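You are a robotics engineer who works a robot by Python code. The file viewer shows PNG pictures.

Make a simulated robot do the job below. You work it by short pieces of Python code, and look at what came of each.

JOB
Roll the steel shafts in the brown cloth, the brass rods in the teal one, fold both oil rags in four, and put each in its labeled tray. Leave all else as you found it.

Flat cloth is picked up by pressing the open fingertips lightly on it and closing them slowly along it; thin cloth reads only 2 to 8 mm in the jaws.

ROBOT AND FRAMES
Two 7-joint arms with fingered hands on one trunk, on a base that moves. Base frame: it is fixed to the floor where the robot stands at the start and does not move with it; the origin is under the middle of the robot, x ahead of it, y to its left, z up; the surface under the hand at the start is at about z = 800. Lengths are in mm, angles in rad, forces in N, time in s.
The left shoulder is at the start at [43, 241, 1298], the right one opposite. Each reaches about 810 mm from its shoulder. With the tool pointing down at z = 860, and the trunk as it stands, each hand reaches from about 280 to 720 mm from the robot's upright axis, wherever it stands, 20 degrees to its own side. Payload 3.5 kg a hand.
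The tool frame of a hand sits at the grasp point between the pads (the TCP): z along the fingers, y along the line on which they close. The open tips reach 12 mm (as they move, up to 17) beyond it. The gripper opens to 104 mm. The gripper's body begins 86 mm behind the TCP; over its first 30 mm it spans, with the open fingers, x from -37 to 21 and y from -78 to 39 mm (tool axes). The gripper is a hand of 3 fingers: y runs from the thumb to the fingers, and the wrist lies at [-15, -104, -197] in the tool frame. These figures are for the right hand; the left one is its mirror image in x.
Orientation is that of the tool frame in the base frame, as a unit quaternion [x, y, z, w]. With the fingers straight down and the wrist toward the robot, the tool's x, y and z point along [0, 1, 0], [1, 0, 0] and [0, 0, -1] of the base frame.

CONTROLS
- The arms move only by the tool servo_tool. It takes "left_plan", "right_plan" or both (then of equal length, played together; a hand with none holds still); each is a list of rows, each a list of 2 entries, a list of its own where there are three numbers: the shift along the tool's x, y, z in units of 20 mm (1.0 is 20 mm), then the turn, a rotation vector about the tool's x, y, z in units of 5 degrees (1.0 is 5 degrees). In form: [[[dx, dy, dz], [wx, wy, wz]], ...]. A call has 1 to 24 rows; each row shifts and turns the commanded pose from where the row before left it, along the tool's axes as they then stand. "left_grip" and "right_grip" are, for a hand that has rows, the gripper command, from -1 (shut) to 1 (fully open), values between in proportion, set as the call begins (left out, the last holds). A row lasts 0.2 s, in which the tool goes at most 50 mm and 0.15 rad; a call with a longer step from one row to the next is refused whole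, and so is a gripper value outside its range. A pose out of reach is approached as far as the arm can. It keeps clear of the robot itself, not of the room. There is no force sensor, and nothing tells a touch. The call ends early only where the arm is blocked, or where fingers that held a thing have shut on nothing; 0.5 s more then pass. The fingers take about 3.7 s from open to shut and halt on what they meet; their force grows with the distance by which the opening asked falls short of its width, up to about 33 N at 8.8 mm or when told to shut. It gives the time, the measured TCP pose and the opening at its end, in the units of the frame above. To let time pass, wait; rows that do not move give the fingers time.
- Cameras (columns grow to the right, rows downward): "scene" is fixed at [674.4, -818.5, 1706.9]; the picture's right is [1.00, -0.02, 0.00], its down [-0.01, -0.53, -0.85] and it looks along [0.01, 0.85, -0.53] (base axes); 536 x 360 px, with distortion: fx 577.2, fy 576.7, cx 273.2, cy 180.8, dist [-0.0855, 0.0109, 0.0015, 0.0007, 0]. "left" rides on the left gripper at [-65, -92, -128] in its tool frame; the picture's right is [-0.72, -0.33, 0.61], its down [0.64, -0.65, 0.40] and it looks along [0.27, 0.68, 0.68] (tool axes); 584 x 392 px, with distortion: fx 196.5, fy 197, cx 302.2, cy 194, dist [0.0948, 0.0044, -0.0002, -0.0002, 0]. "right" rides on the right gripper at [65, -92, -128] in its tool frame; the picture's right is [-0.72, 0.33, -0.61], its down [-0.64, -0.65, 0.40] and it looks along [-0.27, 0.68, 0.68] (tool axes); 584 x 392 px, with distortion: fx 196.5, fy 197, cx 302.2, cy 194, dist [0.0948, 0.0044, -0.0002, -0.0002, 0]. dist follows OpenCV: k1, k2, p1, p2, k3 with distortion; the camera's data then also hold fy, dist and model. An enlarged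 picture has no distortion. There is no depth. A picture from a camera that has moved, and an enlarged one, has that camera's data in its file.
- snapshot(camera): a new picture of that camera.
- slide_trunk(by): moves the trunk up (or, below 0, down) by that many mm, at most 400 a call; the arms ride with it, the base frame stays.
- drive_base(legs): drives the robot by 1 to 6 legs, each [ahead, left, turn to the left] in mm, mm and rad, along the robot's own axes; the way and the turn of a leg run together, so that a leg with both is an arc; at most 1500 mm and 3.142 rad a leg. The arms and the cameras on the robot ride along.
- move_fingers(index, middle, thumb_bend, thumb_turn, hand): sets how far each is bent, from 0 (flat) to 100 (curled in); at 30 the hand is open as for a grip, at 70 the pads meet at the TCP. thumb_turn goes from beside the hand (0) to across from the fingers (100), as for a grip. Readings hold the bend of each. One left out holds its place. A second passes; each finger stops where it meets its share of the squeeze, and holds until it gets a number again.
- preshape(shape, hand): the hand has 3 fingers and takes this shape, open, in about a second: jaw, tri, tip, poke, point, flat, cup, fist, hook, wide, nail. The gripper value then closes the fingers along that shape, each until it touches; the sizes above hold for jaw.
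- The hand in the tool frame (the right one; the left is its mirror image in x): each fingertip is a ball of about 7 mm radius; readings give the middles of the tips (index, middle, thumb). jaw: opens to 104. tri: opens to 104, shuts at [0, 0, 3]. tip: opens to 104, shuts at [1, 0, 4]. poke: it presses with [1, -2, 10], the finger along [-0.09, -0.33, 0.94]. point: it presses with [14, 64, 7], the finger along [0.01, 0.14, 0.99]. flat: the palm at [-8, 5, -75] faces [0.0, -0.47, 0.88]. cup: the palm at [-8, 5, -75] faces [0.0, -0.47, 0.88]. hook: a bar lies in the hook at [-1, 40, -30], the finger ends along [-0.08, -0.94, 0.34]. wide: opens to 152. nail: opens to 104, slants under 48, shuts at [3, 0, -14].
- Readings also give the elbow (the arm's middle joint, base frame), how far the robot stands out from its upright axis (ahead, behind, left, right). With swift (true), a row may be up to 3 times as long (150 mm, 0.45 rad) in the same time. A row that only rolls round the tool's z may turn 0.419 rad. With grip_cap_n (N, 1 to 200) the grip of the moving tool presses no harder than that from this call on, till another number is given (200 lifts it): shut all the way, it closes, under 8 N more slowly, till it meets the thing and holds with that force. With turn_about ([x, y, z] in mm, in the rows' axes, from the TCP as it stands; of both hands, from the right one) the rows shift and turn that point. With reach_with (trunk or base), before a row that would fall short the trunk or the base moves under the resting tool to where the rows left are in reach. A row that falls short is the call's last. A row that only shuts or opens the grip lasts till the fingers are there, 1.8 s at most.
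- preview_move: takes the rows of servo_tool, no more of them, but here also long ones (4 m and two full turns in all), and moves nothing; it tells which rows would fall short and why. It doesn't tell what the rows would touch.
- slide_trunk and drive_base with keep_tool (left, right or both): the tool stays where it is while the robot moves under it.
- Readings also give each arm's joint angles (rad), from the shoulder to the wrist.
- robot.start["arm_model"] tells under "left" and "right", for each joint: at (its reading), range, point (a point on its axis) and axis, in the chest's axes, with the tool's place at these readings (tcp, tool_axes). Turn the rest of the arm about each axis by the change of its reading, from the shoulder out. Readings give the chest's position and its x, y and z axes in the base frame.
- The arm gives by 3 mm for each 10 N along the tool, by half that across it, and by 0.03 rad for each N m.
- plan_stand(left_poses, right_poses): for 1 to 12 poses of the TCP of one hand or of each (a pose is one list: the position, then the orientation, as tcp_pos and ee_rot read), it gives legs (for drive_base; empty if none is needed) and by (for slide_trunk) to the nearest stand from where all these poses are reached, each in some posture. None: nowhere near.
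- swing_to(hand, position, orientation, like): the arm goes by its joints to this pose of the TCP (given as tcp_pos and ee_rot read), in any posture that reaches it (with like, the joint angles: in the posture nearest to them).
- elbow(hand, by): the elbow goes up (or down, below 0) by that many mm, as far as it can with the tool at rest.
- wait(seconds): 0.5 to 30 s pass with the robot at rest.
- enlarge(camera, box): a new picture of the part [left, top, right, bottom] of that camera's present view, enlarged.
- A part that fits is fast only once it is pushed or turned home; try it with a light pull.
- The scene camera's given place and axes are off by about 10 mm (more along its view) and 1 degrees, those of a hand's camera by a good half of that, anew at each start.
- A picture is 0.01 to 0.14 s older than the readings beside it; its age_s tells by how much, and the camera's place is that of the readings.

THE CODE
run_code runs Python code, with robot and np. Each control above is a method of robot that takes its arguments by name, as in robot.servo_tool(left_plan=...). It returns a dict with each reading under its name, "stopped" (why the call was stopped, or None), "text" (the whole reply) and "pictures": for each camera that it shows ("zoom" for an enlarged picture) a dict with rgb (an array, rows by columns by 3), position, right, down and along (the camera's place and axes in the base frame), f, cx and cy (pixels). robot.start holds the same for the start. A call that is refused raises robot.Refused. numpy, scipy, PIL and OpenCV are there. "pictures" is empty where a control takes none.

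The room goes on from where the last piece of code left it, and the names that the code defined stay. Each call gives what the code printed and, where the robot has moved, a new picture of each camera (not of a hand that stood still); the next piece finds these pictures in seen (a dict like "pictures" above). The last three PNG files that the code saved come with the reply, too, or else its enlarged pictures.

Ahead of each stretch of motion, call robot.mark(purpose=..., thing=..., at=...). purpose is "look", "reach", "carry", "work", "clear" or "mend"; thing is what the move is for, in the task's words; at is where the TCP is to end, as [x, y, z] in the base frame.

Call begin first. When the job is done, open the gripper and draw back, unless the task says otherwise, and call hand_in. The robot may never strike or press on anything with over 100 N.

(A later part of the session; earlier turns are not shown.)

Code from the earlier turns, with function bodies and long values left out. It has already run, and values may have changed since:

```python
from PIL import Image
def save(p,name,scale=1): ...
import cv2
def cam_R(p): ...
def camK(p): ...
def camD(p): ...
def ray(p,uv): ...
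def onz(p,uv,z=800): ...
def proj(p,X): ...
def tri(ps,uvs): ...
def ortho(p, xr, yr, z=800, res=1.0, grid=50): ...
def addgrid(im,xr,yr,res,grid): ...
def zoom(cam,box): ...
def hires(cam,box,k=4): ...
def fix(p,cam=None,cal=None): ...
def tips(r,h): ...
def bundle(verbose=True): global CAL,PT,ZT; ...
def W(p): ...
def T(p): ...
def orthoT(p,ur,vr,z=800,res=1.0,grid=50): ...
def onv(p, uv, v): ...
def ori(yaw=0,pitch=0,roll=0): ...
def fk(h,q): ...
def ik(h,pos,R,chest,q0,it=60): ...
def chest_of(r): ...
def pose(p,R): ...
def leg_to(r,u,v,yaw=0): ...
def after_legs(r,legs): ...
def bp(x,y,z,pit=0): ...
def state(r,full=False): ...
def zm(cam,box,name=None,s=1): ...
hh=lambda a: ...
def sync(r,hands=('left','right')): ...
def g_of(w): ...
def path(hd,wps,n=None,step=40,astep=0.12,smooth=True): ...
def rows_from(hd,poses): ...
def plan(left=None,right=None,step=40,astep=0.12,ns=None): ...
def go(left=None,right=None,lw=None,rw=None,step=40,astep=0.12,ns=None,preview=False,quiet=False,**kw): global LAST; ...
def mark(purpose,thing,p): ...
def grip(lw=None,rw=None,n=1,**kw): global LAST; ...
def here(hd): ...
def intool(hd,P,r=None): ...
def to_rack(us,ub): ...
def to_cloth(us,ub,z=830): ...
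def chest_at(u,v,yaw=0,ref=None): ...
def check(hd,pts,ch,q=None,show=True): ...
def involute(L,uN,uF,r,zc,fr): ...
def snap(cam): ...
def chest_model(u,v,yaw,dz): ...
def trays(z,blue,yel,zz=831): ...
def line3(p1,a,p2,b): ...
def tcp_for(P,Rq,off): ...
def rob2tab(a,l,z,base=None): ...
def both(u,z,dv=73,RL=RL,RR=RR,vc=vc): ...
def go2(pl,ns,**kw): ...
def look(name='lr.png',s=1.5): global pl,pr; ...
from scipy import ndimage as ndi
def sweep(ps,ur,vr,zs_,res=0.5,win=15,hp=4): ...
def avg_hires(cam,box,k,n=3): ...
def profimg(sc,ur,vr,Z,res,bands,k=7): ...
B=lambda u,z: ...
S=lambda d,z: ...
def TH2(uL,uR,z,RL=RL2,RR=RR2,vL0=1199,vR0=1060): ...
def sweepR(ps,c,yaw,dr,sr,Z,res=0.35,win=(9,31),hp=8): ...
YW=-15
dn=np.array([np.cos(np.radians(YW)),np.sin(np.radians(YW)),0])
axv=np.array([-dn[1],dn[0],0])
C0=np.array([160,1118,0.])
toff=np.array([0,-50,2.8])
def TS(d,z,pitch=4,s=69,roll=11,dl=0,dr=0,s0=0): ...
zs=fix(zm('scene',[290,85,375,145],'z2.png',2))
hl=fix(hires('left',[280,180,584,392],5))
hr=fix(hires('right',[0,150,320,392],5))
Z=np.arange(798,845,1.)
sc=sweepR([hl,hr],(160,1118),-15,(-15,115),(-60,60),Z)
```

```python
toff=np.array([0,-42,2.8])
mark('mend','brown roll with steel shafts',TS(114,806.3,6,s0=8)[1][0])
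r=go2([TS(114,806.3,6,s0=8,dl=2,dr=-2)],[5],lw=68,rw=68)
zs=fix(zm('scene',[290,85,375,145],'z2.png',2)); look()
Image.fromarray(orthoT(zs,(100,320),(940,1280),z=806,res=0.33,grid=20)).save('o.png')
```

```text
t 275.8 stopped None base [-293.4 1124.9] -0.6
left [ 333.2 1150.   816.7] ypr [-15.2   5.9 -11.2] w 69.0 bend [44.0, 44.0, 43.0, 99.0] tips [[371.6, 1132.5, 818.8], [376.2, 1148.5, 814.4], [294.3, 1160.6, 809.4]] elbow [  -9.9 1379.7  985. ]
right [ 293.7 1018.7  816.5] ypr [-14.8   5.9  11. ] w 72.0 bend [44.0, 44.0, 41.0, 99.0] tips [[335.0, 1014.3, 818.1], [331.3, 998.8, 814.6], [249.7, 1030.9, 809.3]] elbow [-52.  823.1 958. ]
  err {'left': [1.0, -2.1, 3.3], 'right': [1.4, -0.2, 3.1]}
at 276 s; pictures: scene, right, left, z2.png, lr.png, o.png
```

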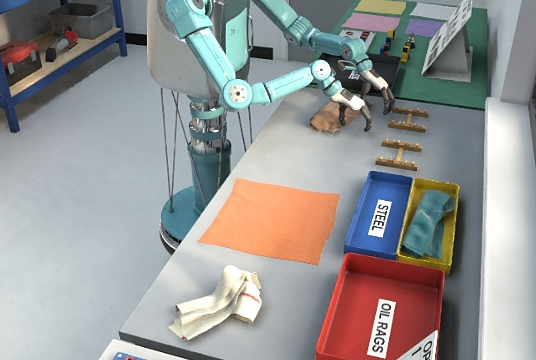

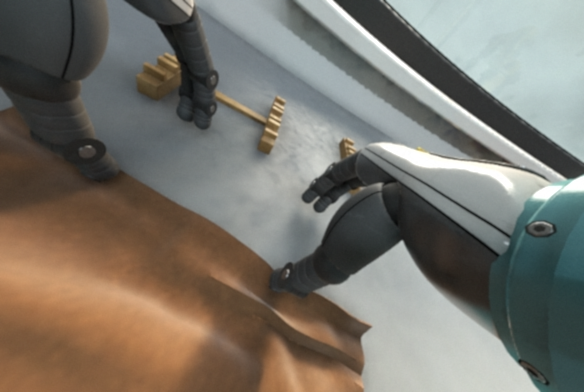

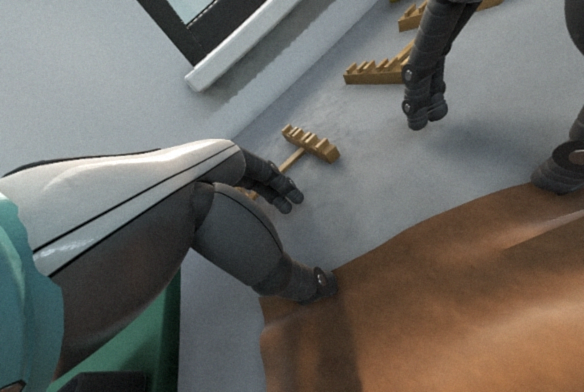

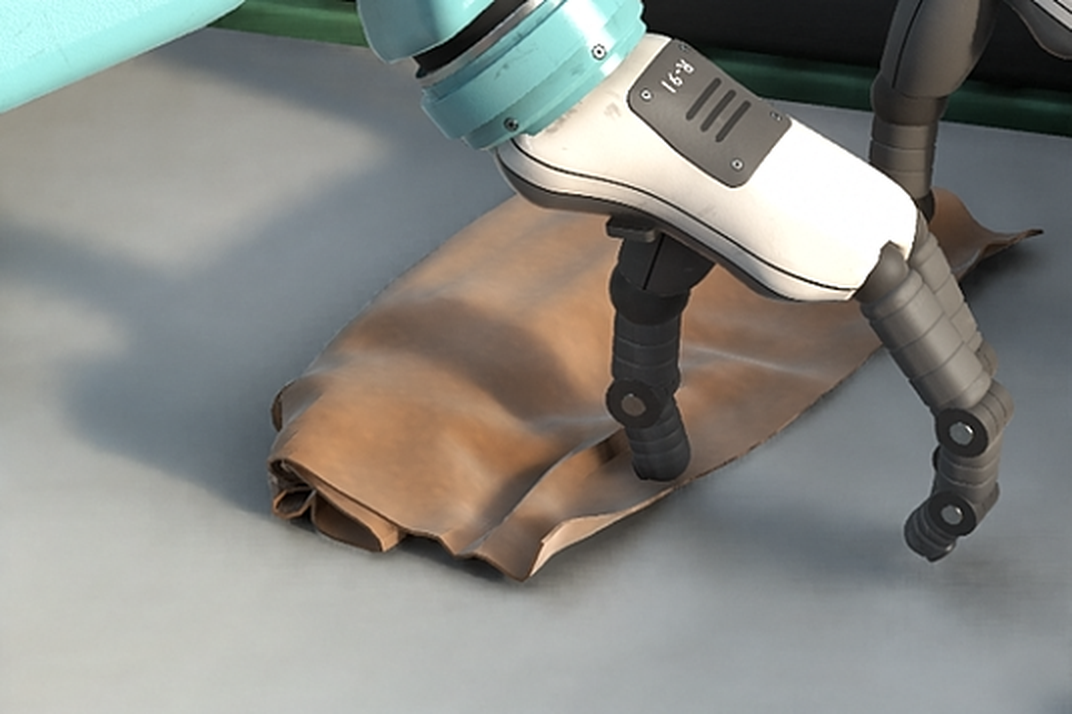

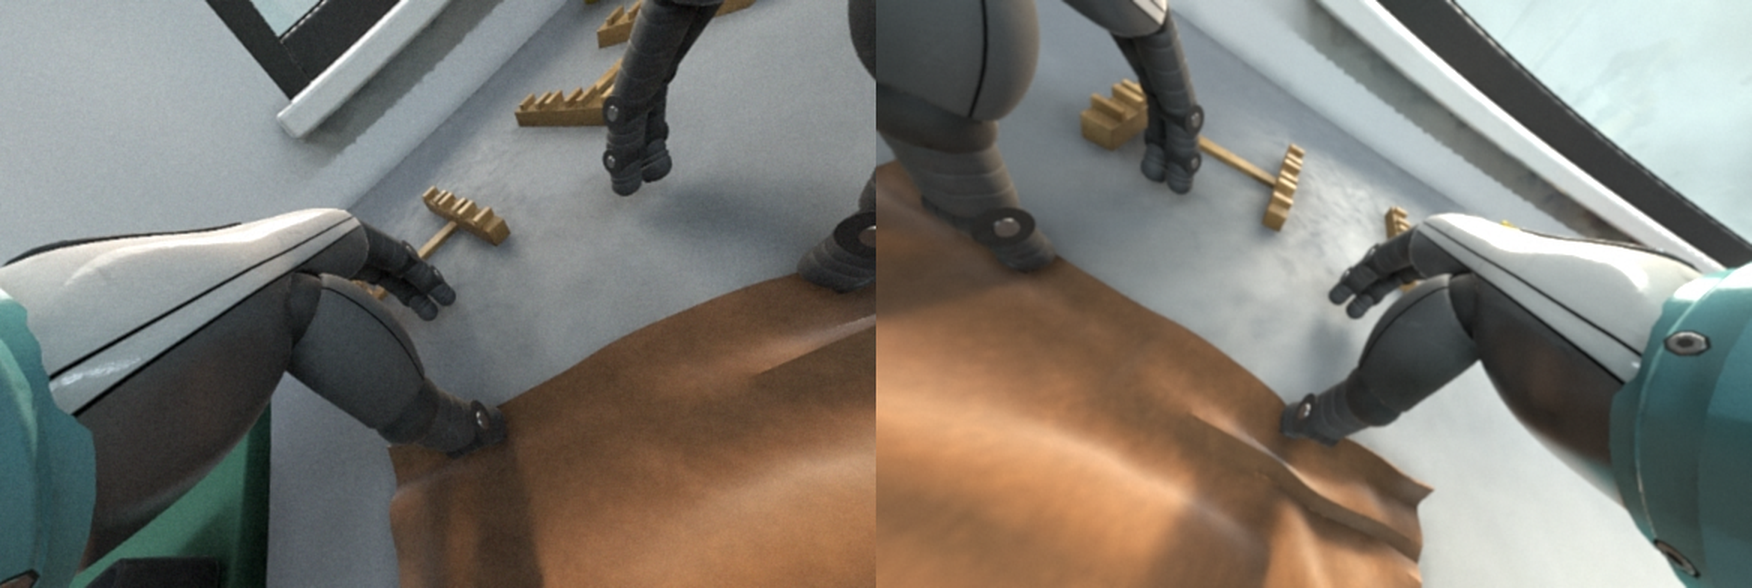

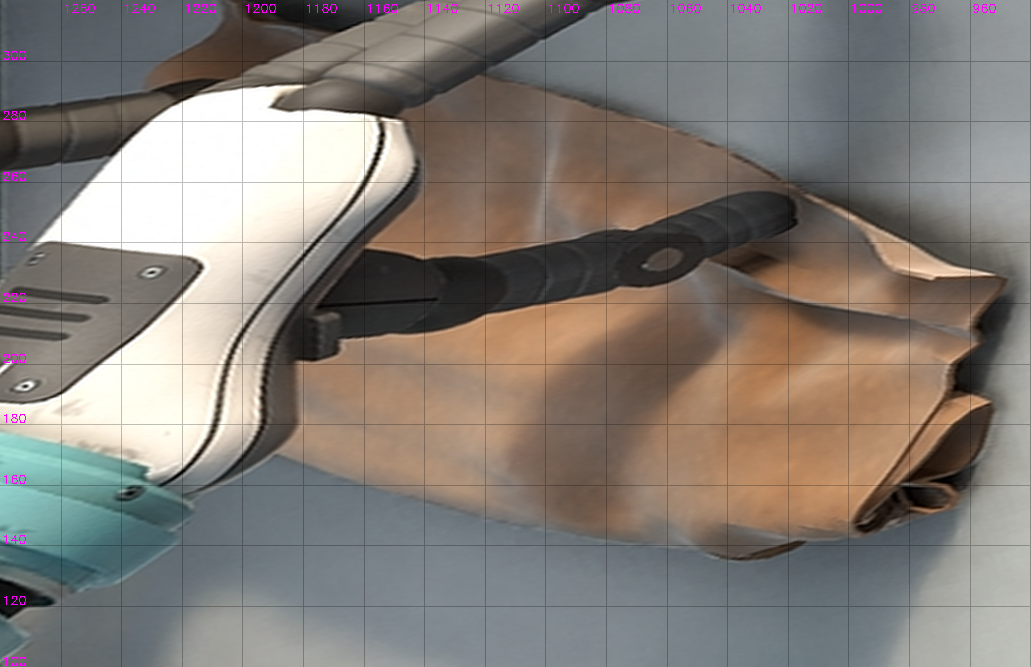

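```python
toff=np.array([0,-26,2.8])
mark('mend','brown roll with steel shafts',TS(140,807,6,s0=8)[1][0])
r=go2([TS(140,807,6,s0=8,dl=3,dr=-3)],[7],lw=36,rw=36)
zs=fix(zm('scene',[295,85,380,145],'z2.png',2)); look()
Image.fromarray(orthoT(zs,(110,350),(940,1280),z=806,res=0.33,grid=20)).save('o.png')
```

```text
t 278.3 stopped None base [-293.5 1124.9] -0.6
left [ 344.  1147.9  815.3] ypr [-15.2   6.  -11.1] w 36.0 bend [56.0, 56.0, 56.0, 100.0] tips [[366.7, 1134.6, 815.7], [371.5, 1151.1, 812.0], [319.4, 1154.2, 809.6]] elbow [  -2.9 1371.5  992. ]
right [ 303.3 1016.1  815. ] ypr [-14.9   6.1  10.9] w 35.1 bend [56.0, 56.0, 57.0, 100.0] tips [[329.4, 1015.6, 815.6], [325.3, 1000.5, 811.7], [280.5, 1023.8, 810.0]] elbow [-47.3 824.7 961. ]
  err {'left': [1.1, -1.4, 2.8], 'right': [2.2, -0.4, 2.5]}
at 279 s; pictures: scene, right, left, z2.png, lr.png, o.png
```

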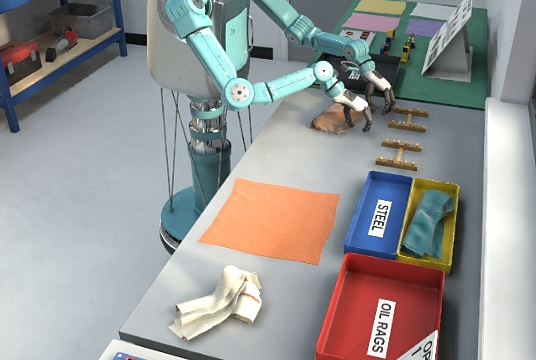

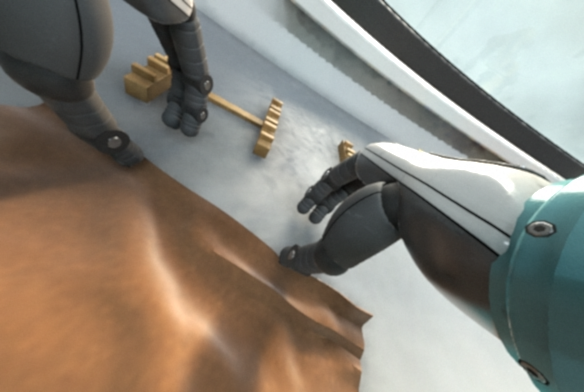

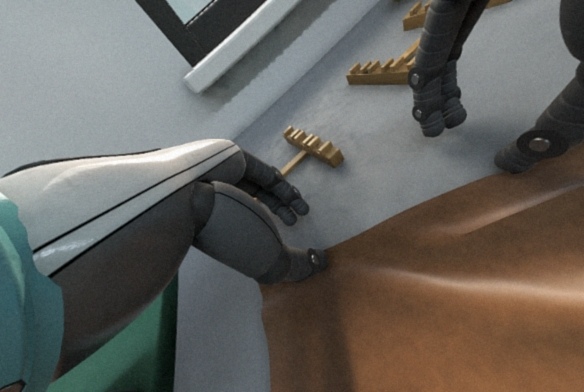

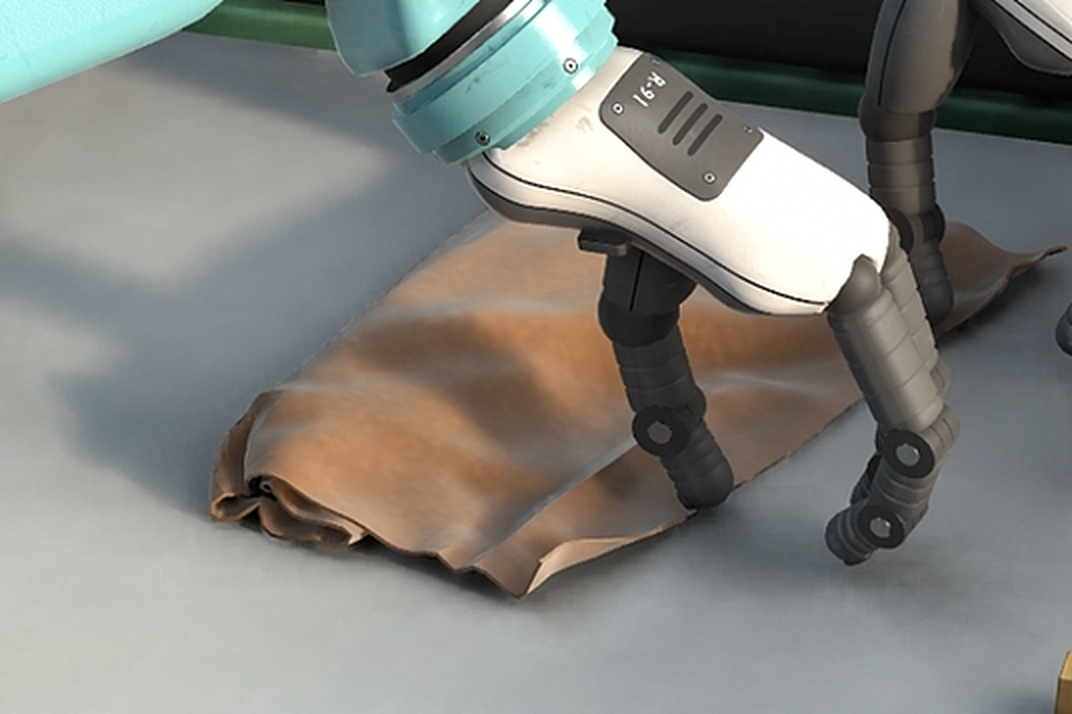

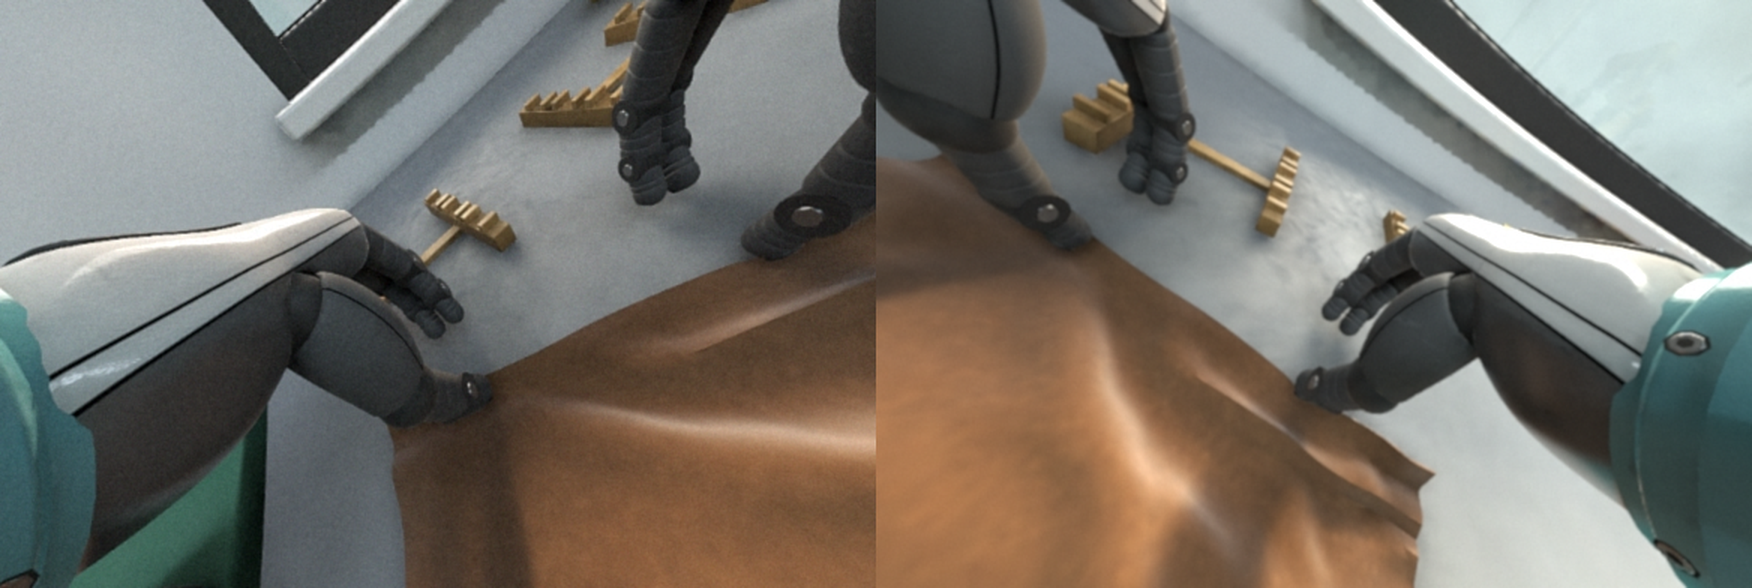

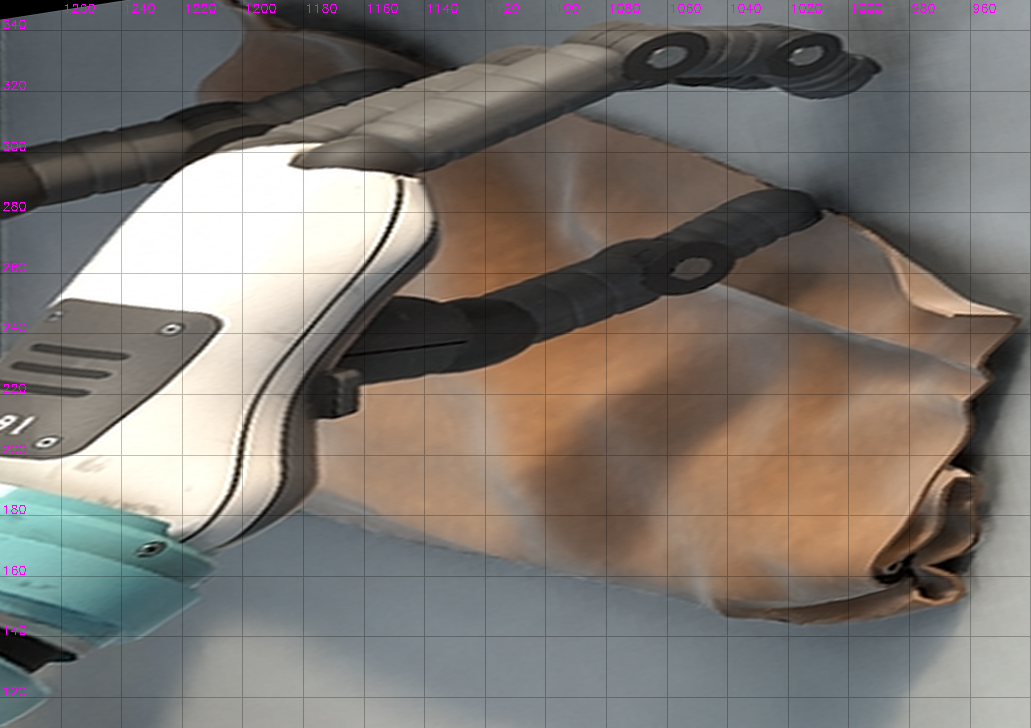

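```python
a=TS(140,835,6,s0=8,dl=3,dr=-3)
toff=np.array([0,-43.5,2.8])
mark('reach','brown roll with steel shafts',TS(54,845,0)[1][0])
r=go2([a],[2],quiet=True)
r=go2([TS(50,848,0)],[5],lw=71,rw=71)
hl=fix(hires('left',[280,100,584,392],5)); hr=fix(hires('right',[0,90,320,392],5))
Z=np.arange(798,845,1.)
sc=sweepR([hl,hr],(160,1118),-15,(-10,120),(-60,60),Z)
Image.fromarray(profimg(sc,(-10,120),(-60,60),Z,0.35,[(25,50),(-12,12),(-50,-25)],k=6)).save('p.png')
zs=fix(zm('scene',[295,85,380,145],'z2.png',2)); look()
```

```text
t 281.2 stopped None base [-293.5 1124.9] -0.6
left [ 269.9 1159.7  850.9] ypr [-14.9  -0.  -11. ] w 70.8 bend [43.0, 43.0, 43.0, 99.0] tips [[308.6, 1142.4, 848.5], [313.1, 1158.1, 844.3], [228.0, 1170.1, 847.2]] elbow [ -26.6 1409.9  974. ]
right [ 233.6 1025.7  851. ] ypr [-15.    0.2  11.1] w 72.0 bend [43.0, 43.0, 42.0, 99.0] tips [[276.5, 1022.0, 848.3], [272.0, 1005.5, 845.2], [192.0, 1037.4, 847.5]] elbow [-65.2 809.1 954. ]
  err {'left': [1.6, -1.2, 0.2], 'right': [1.3, -1.0, 0.3]}
at 281 s; pictures: scene, right, left, p.png, z2.png, lr.png
```

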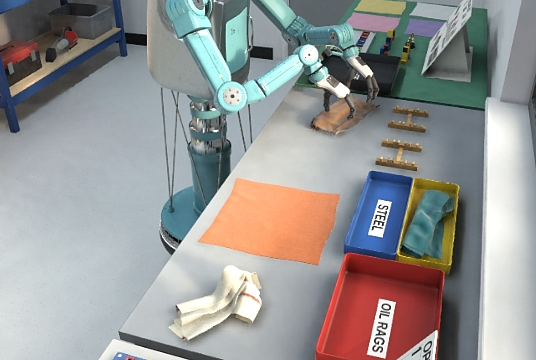

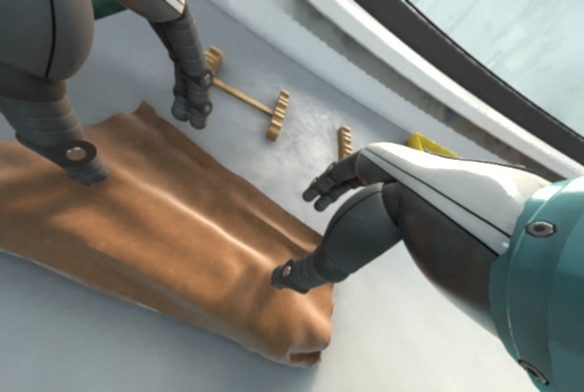

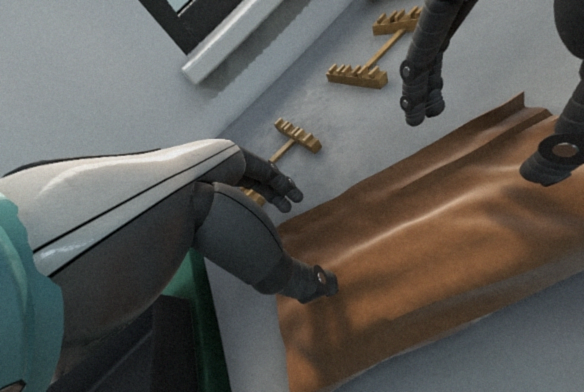

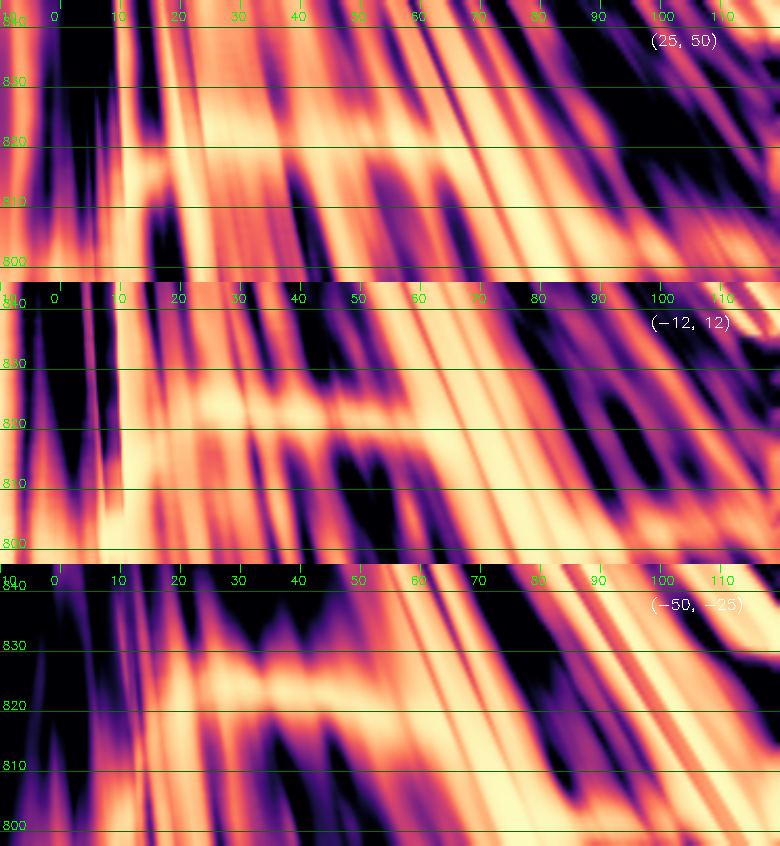

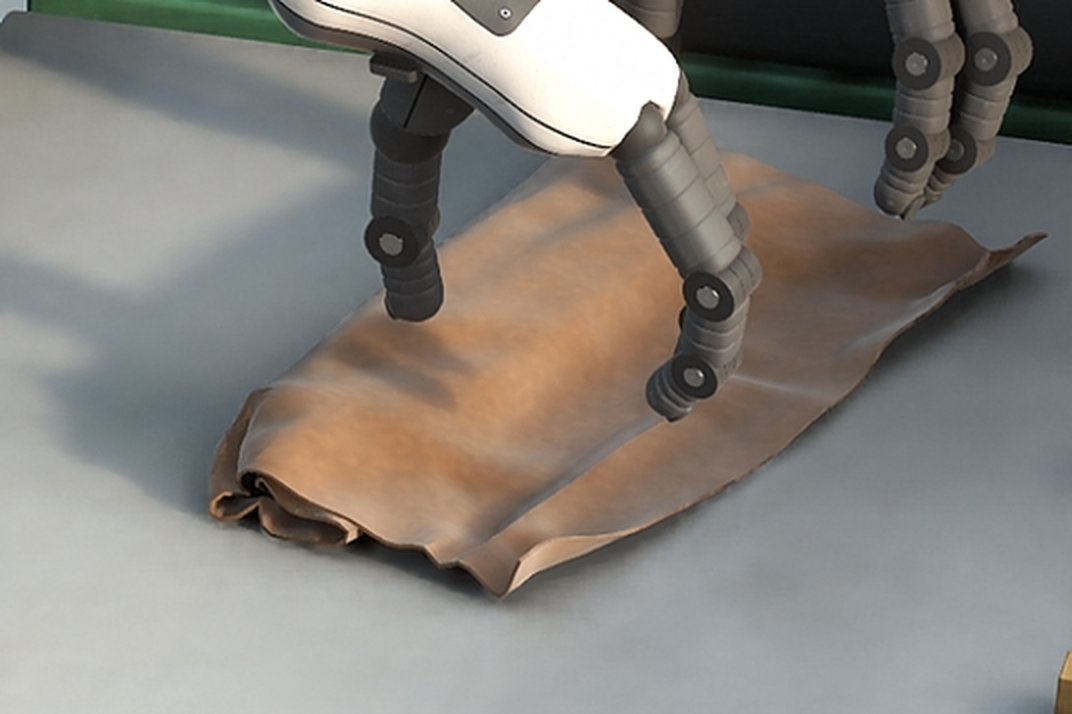

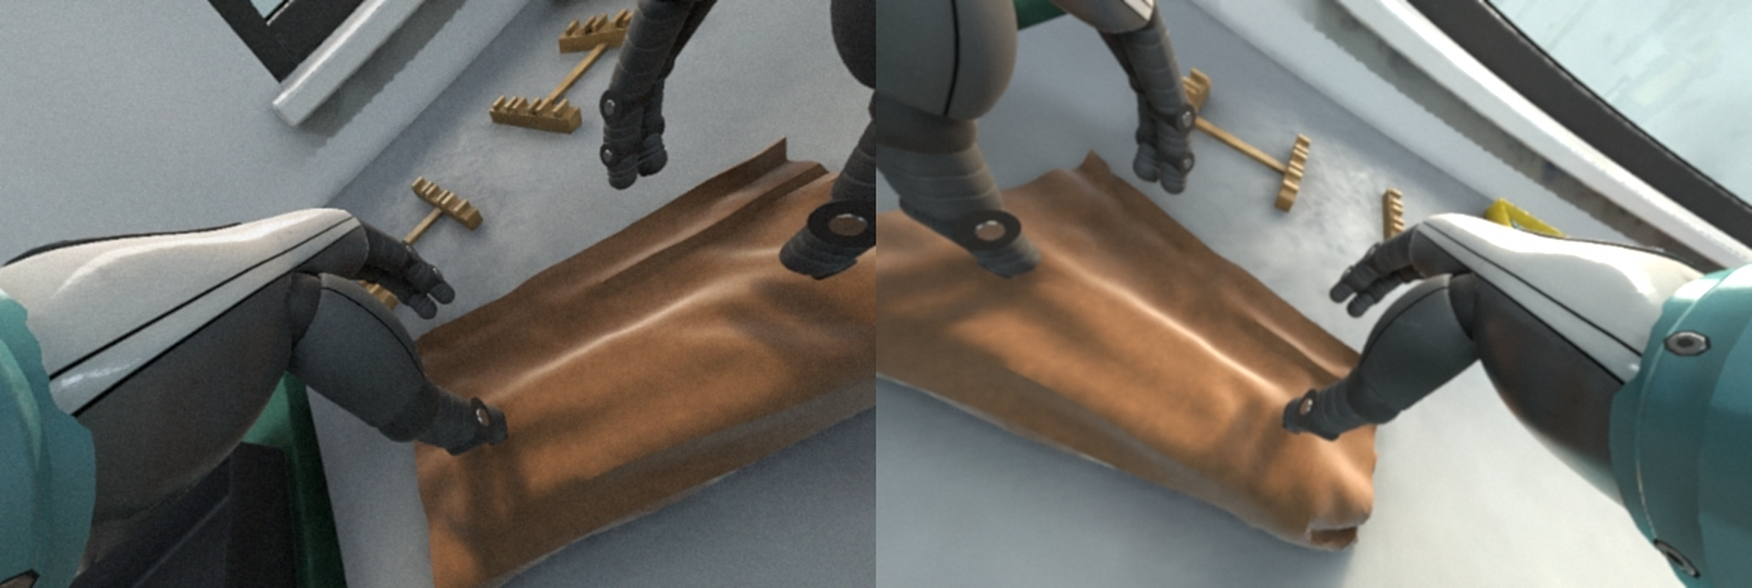

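```python
mark('work','brown roll with steel shafts',TS(-4,823.6,-1)[1][0])
r=go2([TS(61,838,-1),TS(60,823.6,-1)],[1,2])
r=go2([TS(-4,823.6,-1)],[11])
def prof(c=(160,1118),dr=(-50,80),bands=[(25,50),(-12,12),(-50,-25)]):
    global hl,hr
    hl=fix(hires('left',[280,100,584,392],5)); hr=fix(hires('right',[0,90,320,392],5))
    sc=sweepR([hl,hr],c,YW,dr,(-60,60),Z)
    Image.fromarray(profimg(sc,dr,(-60,60),Z,0.35,bands,k=6)).save('p.png')
prof()
zs=fix(zm('scene',[290,90,365,142],'z2.png',2)); look()
```

```text
t 282.3 stopped None base [-293.5 1124.9] -0.6
left [ 279.  1156.8  826.3] ypr [-14.9  -1.2 -10.8] w 70.5 bend [43.0, 43.0, 43.0, 99.0] tips [[317.7, 1139.5, 823.0], [322.1, 1155.2, 818.9], [237.8, 1166.7, 824.0]] elbow [ -24.3 1400.2  975. ]
right [ 243.  1023.9  827.4] ypr [-14.9  -1.1  11. ] w 72.0 bend [43.0, 43.0, 42.0, 99.0] tips [[285.9, 1020.4, 823.8], [281.3, 1003.9, 820.6], [201.3, 1035.6, 824.9]] elbow [-65.5 813.2 953. ]
  err {'left': [1.0, -1.5, 0.7], 'right': [1.0, -0.1, 1.8]}
t 285.0 stopped None base [-293.5 1124.9] -0.6
left [ 217.7 1173.2  825.8] ypr [-14.9  -1.2 -10.8] w 70.5 bend [43.0, 43.0, 43.0, 99.0] tips [[256.4, 1155.9, 822.5], [260.8, 1171.6, 818.4], [176.5, 1183.1, 823.5]] elbow [ -64.4 1434.   950. ]
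right [ 181.7 1040.5  827.6] ypr [-15.   -1.2  11. ] w 69.9 bend [43.0, 43.0, 43.0, 99.0] tips [[224.6, 1036.8, 823.9], [220.0, 1020.3, 820.8], [138.1, 1052.4, 826.5]] elbow [-96.1 807.  936. ]
  err {'left': [1.5, -1.8, 0.2], 'right': [1.5, -0.1, 2.0]}
at 286 s; pictures: scene, right, left, p.png, z2.png, lr.png
```

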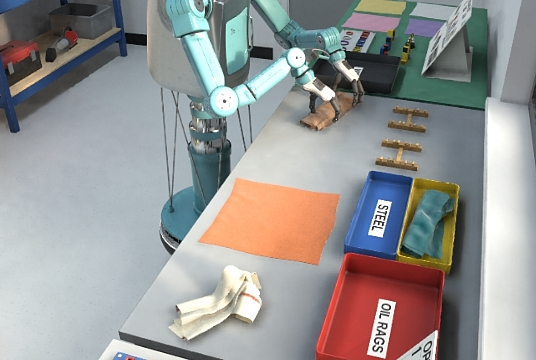

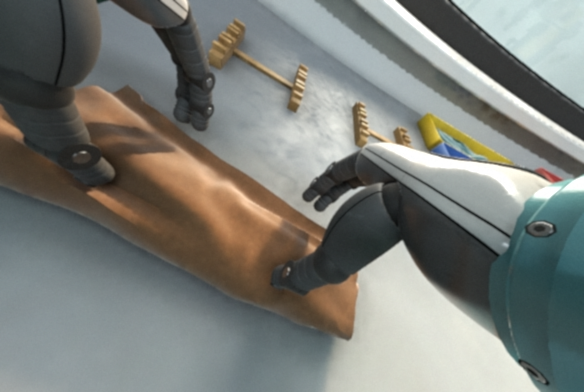

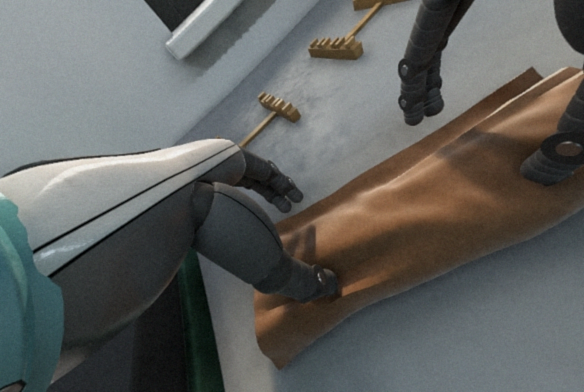

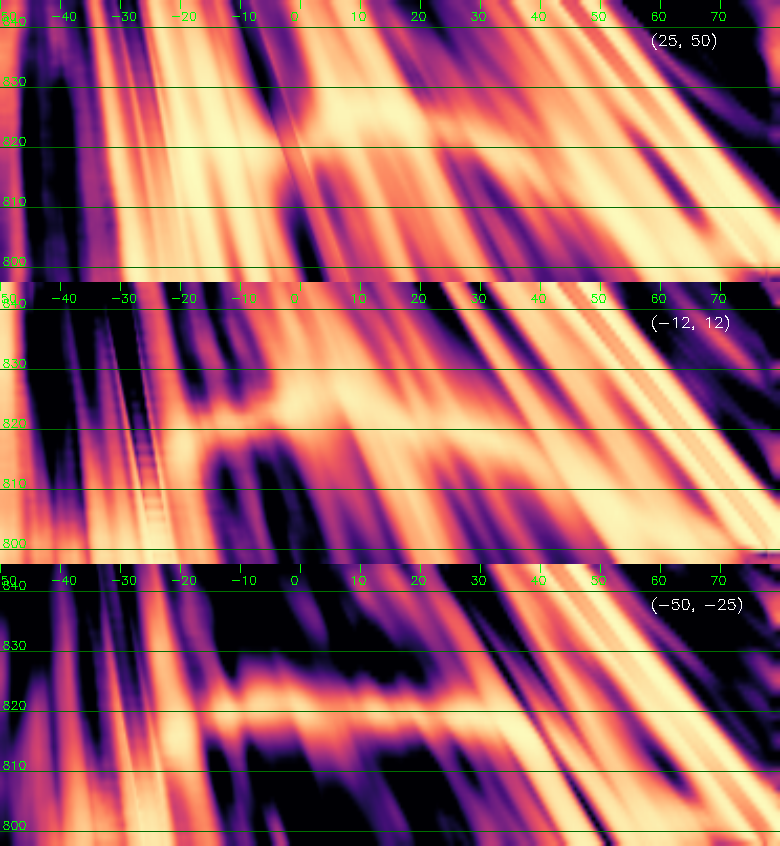

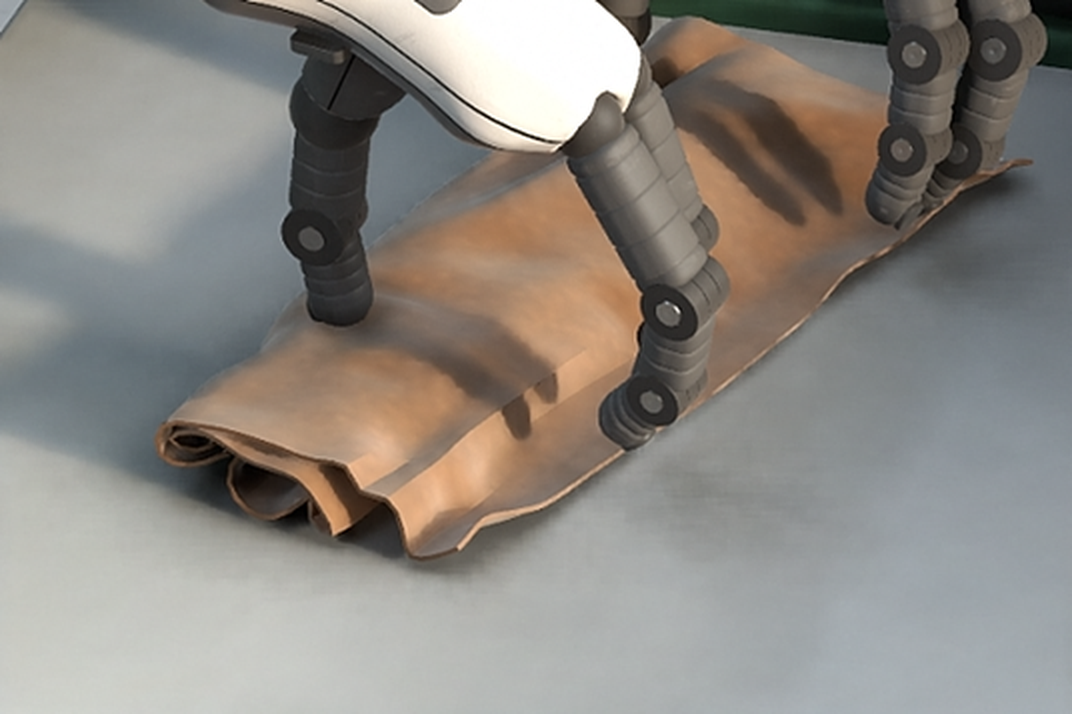

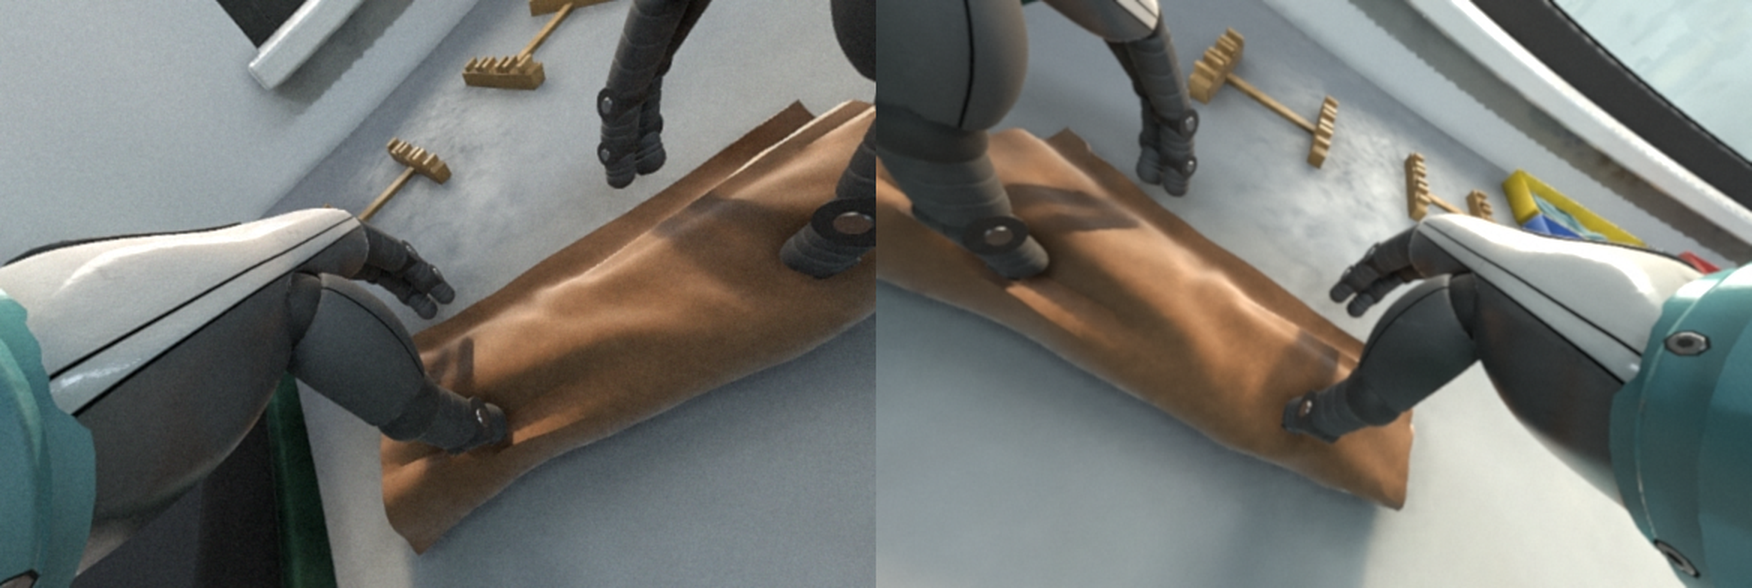

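```python
mark('work','brown roll with steel shafts',TS(-40,823.2,-1)[1][0])
r=go2([TS(-2,838,-1),TS(24,839,-1,dl=-2,dr=2),TS(24,823.2,-1,dl=-2,dr=2)],[1,2,2])
r=go2([TS(-40,823.2,-1,dl=-2,dr=2)],[11])
prof(dr=(-80,50))
zs=fix(zm('scene',[283,88,358,140],'z2.png',2)); look()
```

```text
t 287.3 stopped None base [-293.5 1124.9] -0.6
left [ 242.9 1166.7  826.2] ypr [-14.9  -1.2 -10.8] w 71.7 bend [43.0, 43.0, 42.0, 99.0] tips [[281.6, 1149.4, 822.9], [286.0, 1165.1, 818.8], [199.9, 1177.9, 824.2]] elbow [ -48.2 1420.5  958. ]
right [ 210.3 1032.6  826.2] ypr [-14.9  -1.1  11. ] w 70.5 bend [43.0, 43.0, 43.0, 99.0] tips [[253.2, 1029.1, 822.6], [248.6, 1012.5, 819.4], [168.6, 1044.8, 824.6]] elbow [-83.5 810.2 942. ]
  err {'left': [1.6, -1.5, 1.0], 'right': [1.1, -0.2, 1.0]}
t 290.0 stopped None base [-293.5 1124.9] -0.6
left [ 181.  1183.   828.2] ypr [-14.9  -1.4 -10.8] w 71.7 bend [43.0, 43.0, 43.0, 99.0] tips [[219.7, 1165.7, 824.8], [224.1, 1181.4, 820.7], [137.4, 1193.9, 826.2]] elbow [ -87.  1453.7  943. ]
right [ 148.8 1049.2  827.2] ypr [-15.   -1.2  11. ] w 69.6 bend [43.0, 43.0, 43.0, 99.0] tips [[191.7, 1045.5, 823.5], [187.1, 1029.0, 820.4], [106.4, 1060.4, 826.7]] elbow [-113.5  808.4  928. ]
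  err {'left': [1.6, -1.7, 3.0], 'right': [1.5, -0.2, 2.0]}
at 291 s; pictures: scene, right, left, p.png, z2.png, lr.png
```

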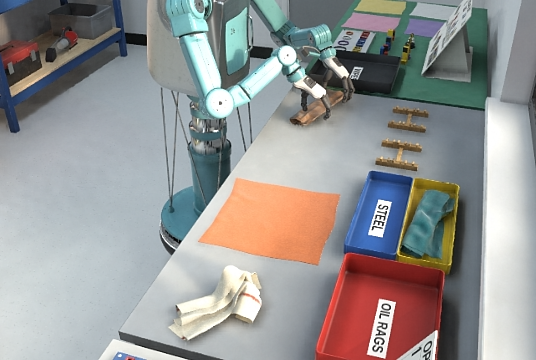

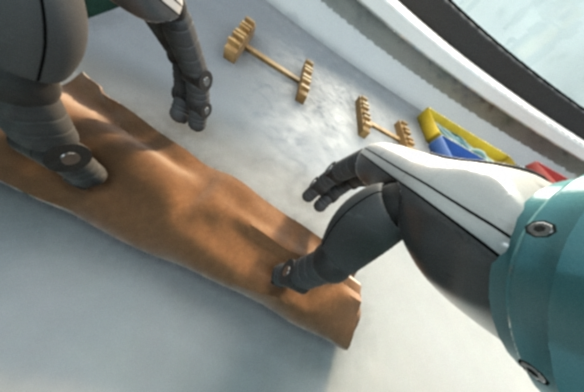

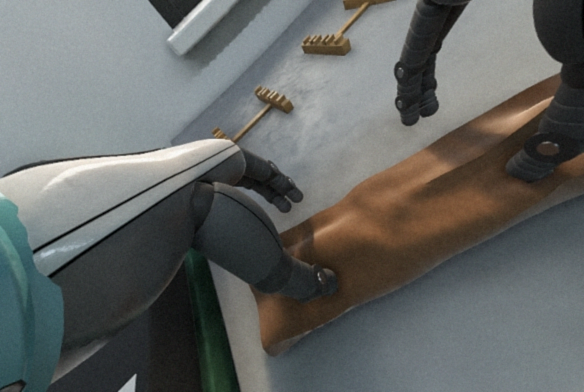

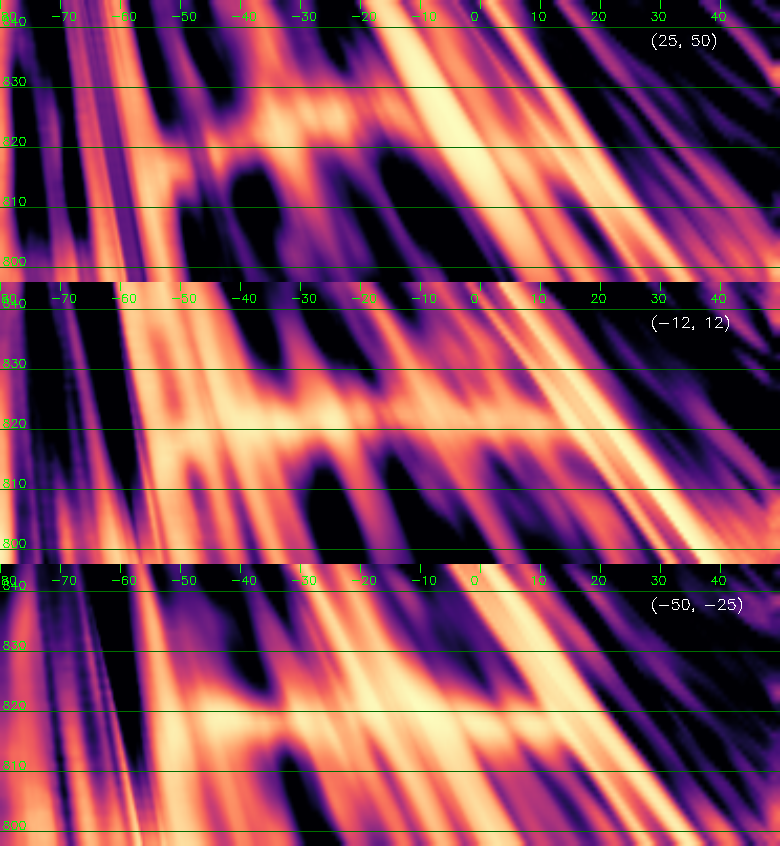

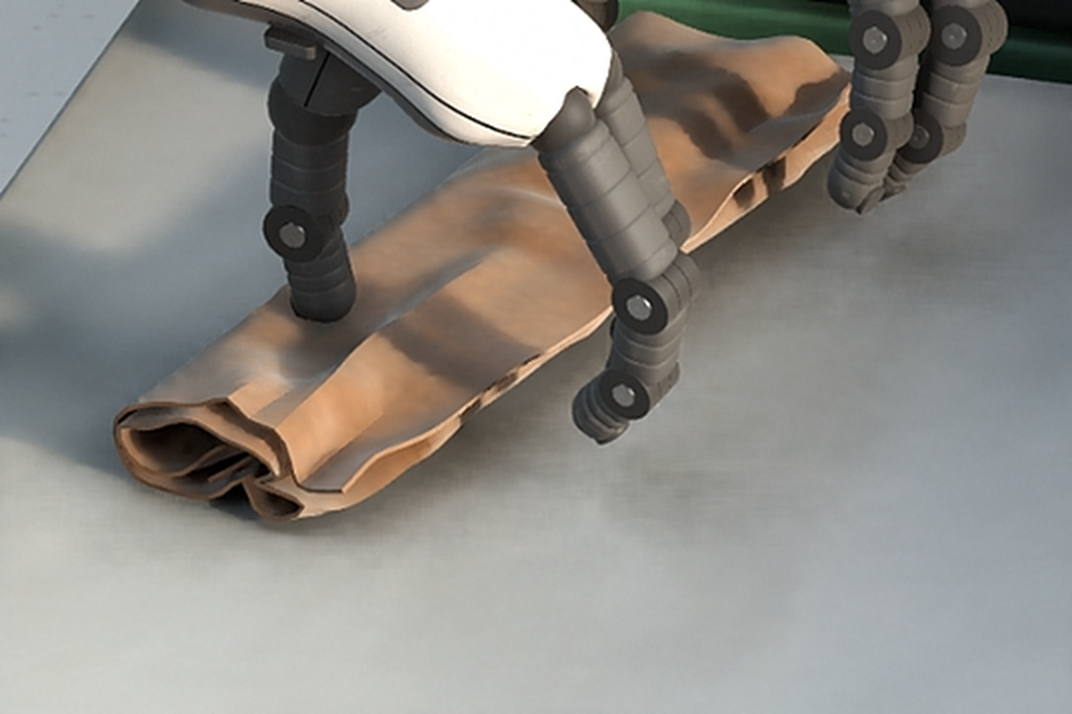

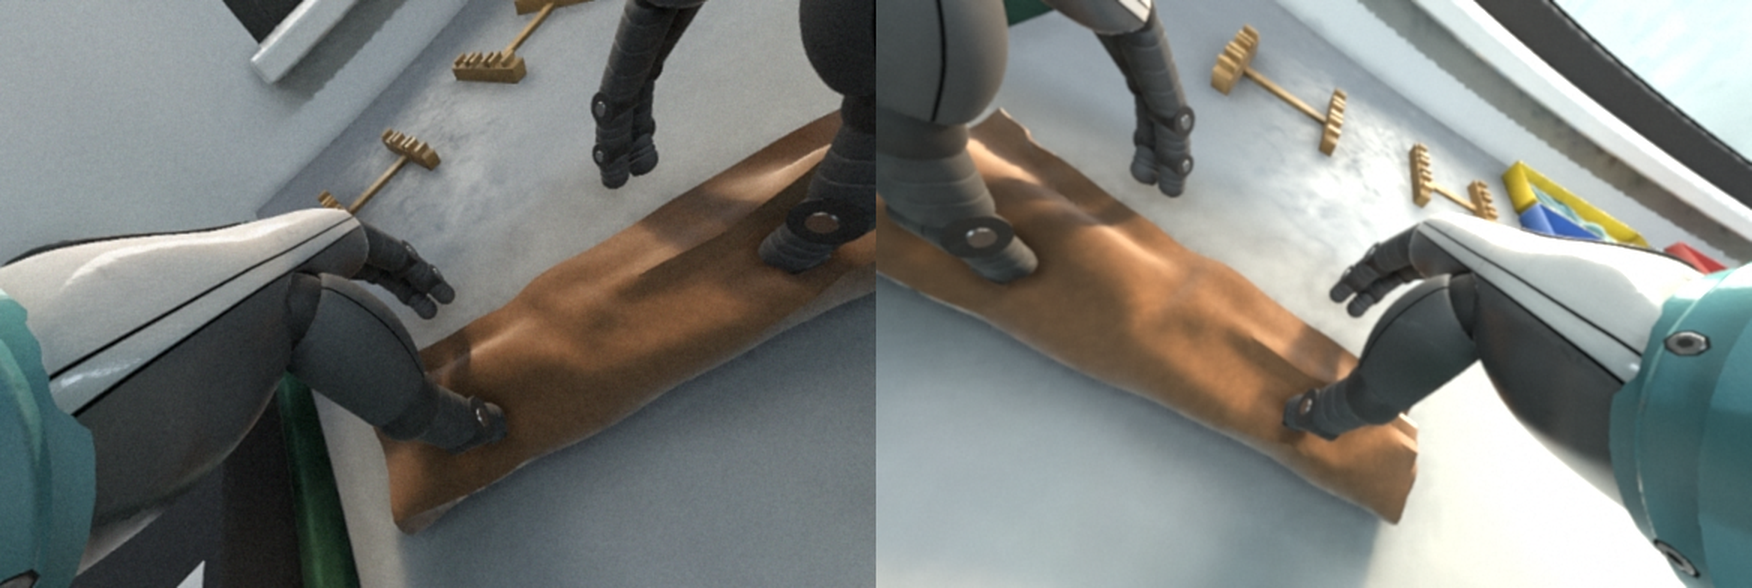

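```python
def G(d,z,s=76,s0=-4,pitch=0.5,roll=2,spl=5,c=None,yw=None):
    c=C0 if c is None else c; yw=YW if yw is None else yw
    dn_=np.array([np.cos(np.radians(yw)),np.sin(np.radians(yw)),0]); ax_=np.array([-dn_[1],dn_[0],0])
    return ((c+dn_*d+ax_*(s0+s)+[0,0,z],ori(yw-spl,pitch,-roll)),(c+dn_*d+ax_*(s0-s)+[0,0,z],ori(yw+spl,pitch,roll)))
mark('reach','brown roll with steel shafts',G(-22,810.5)[1][0])
r=go2([TS(-41,840,-1,dl=-2,dr=2),G(-22,842)],[1,3],lw=82,rw=82,quiet=True)
zs=fix(zm('scene',[283,88,358,140],'z1.png',2))
hl=fix(hires('left',[230,100,584,392],3)); hr=fix(hires('right',[0,100,380,392],3))
def orthoR(q,c,yaw,dr,sr,z,res=0.33,grid=20):
    dn_=np.array([np.cos(np.radians(yaw)),np.sin(np.radians(yaw))]); ax=np.array([-dn_[1],dn_[0]])
    D,S_=np.meshgrid(np.arange(dr[1],dr[0],-res),np.arange(sr[1],sr[0],-res),indexing='ij')
    XY=np.array(c[:2])+D[...,None]*dn_+S_[...,None]*ax
    uv=proj(q,W(np.concatenate([XY,np.full(D.shape+(1,),z)],-1).reshape(-1,3))).reshape(D.shape+(2,)).astype('float32')
    im=cv2.remap(np.asarray(q['rgb']).astype('uint8'),uv[...,0],uv[...,1],cv2.INTER_CUBIC)
    return addgrid(im,dr,sr,res,grid) if grid else im
Image.fromarray(np.vstack([orthoR(q,C0,YW,(-80,45),(-170,170),812) for q in (hl,hr,zs)])).save('o.png'); state(r)
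```

```text
t 292.7 stopped None base [-293.5 1124.9] -0.6
left [ 158.8 1191.5  842.4] ypr [-19.9   0.4  -2.1] w 83.4 bend [38.0, 39.0, 38.0, 99.0] tips [[201.9, 1169.8, 838.7], [207.9, 1185.5, 837.3], [112.9, 1207.8, 839.7]] elbow [ -88.  1462.9  946. ]
right [ 119.9 1046.   842.3] ypr [-9.9  0.6  2.2] w 84.0 bend [39.0, 39.0, 37.0, 98.0] tips [[168.2, 1043.9, 839.7], [165.5, 1026.7, 838.3], [71.5, 1054.3, 838.4]] elbow [-106.  811.  930.]
at 295 s; pictures: scene, right, left, z1.png, o.png
```

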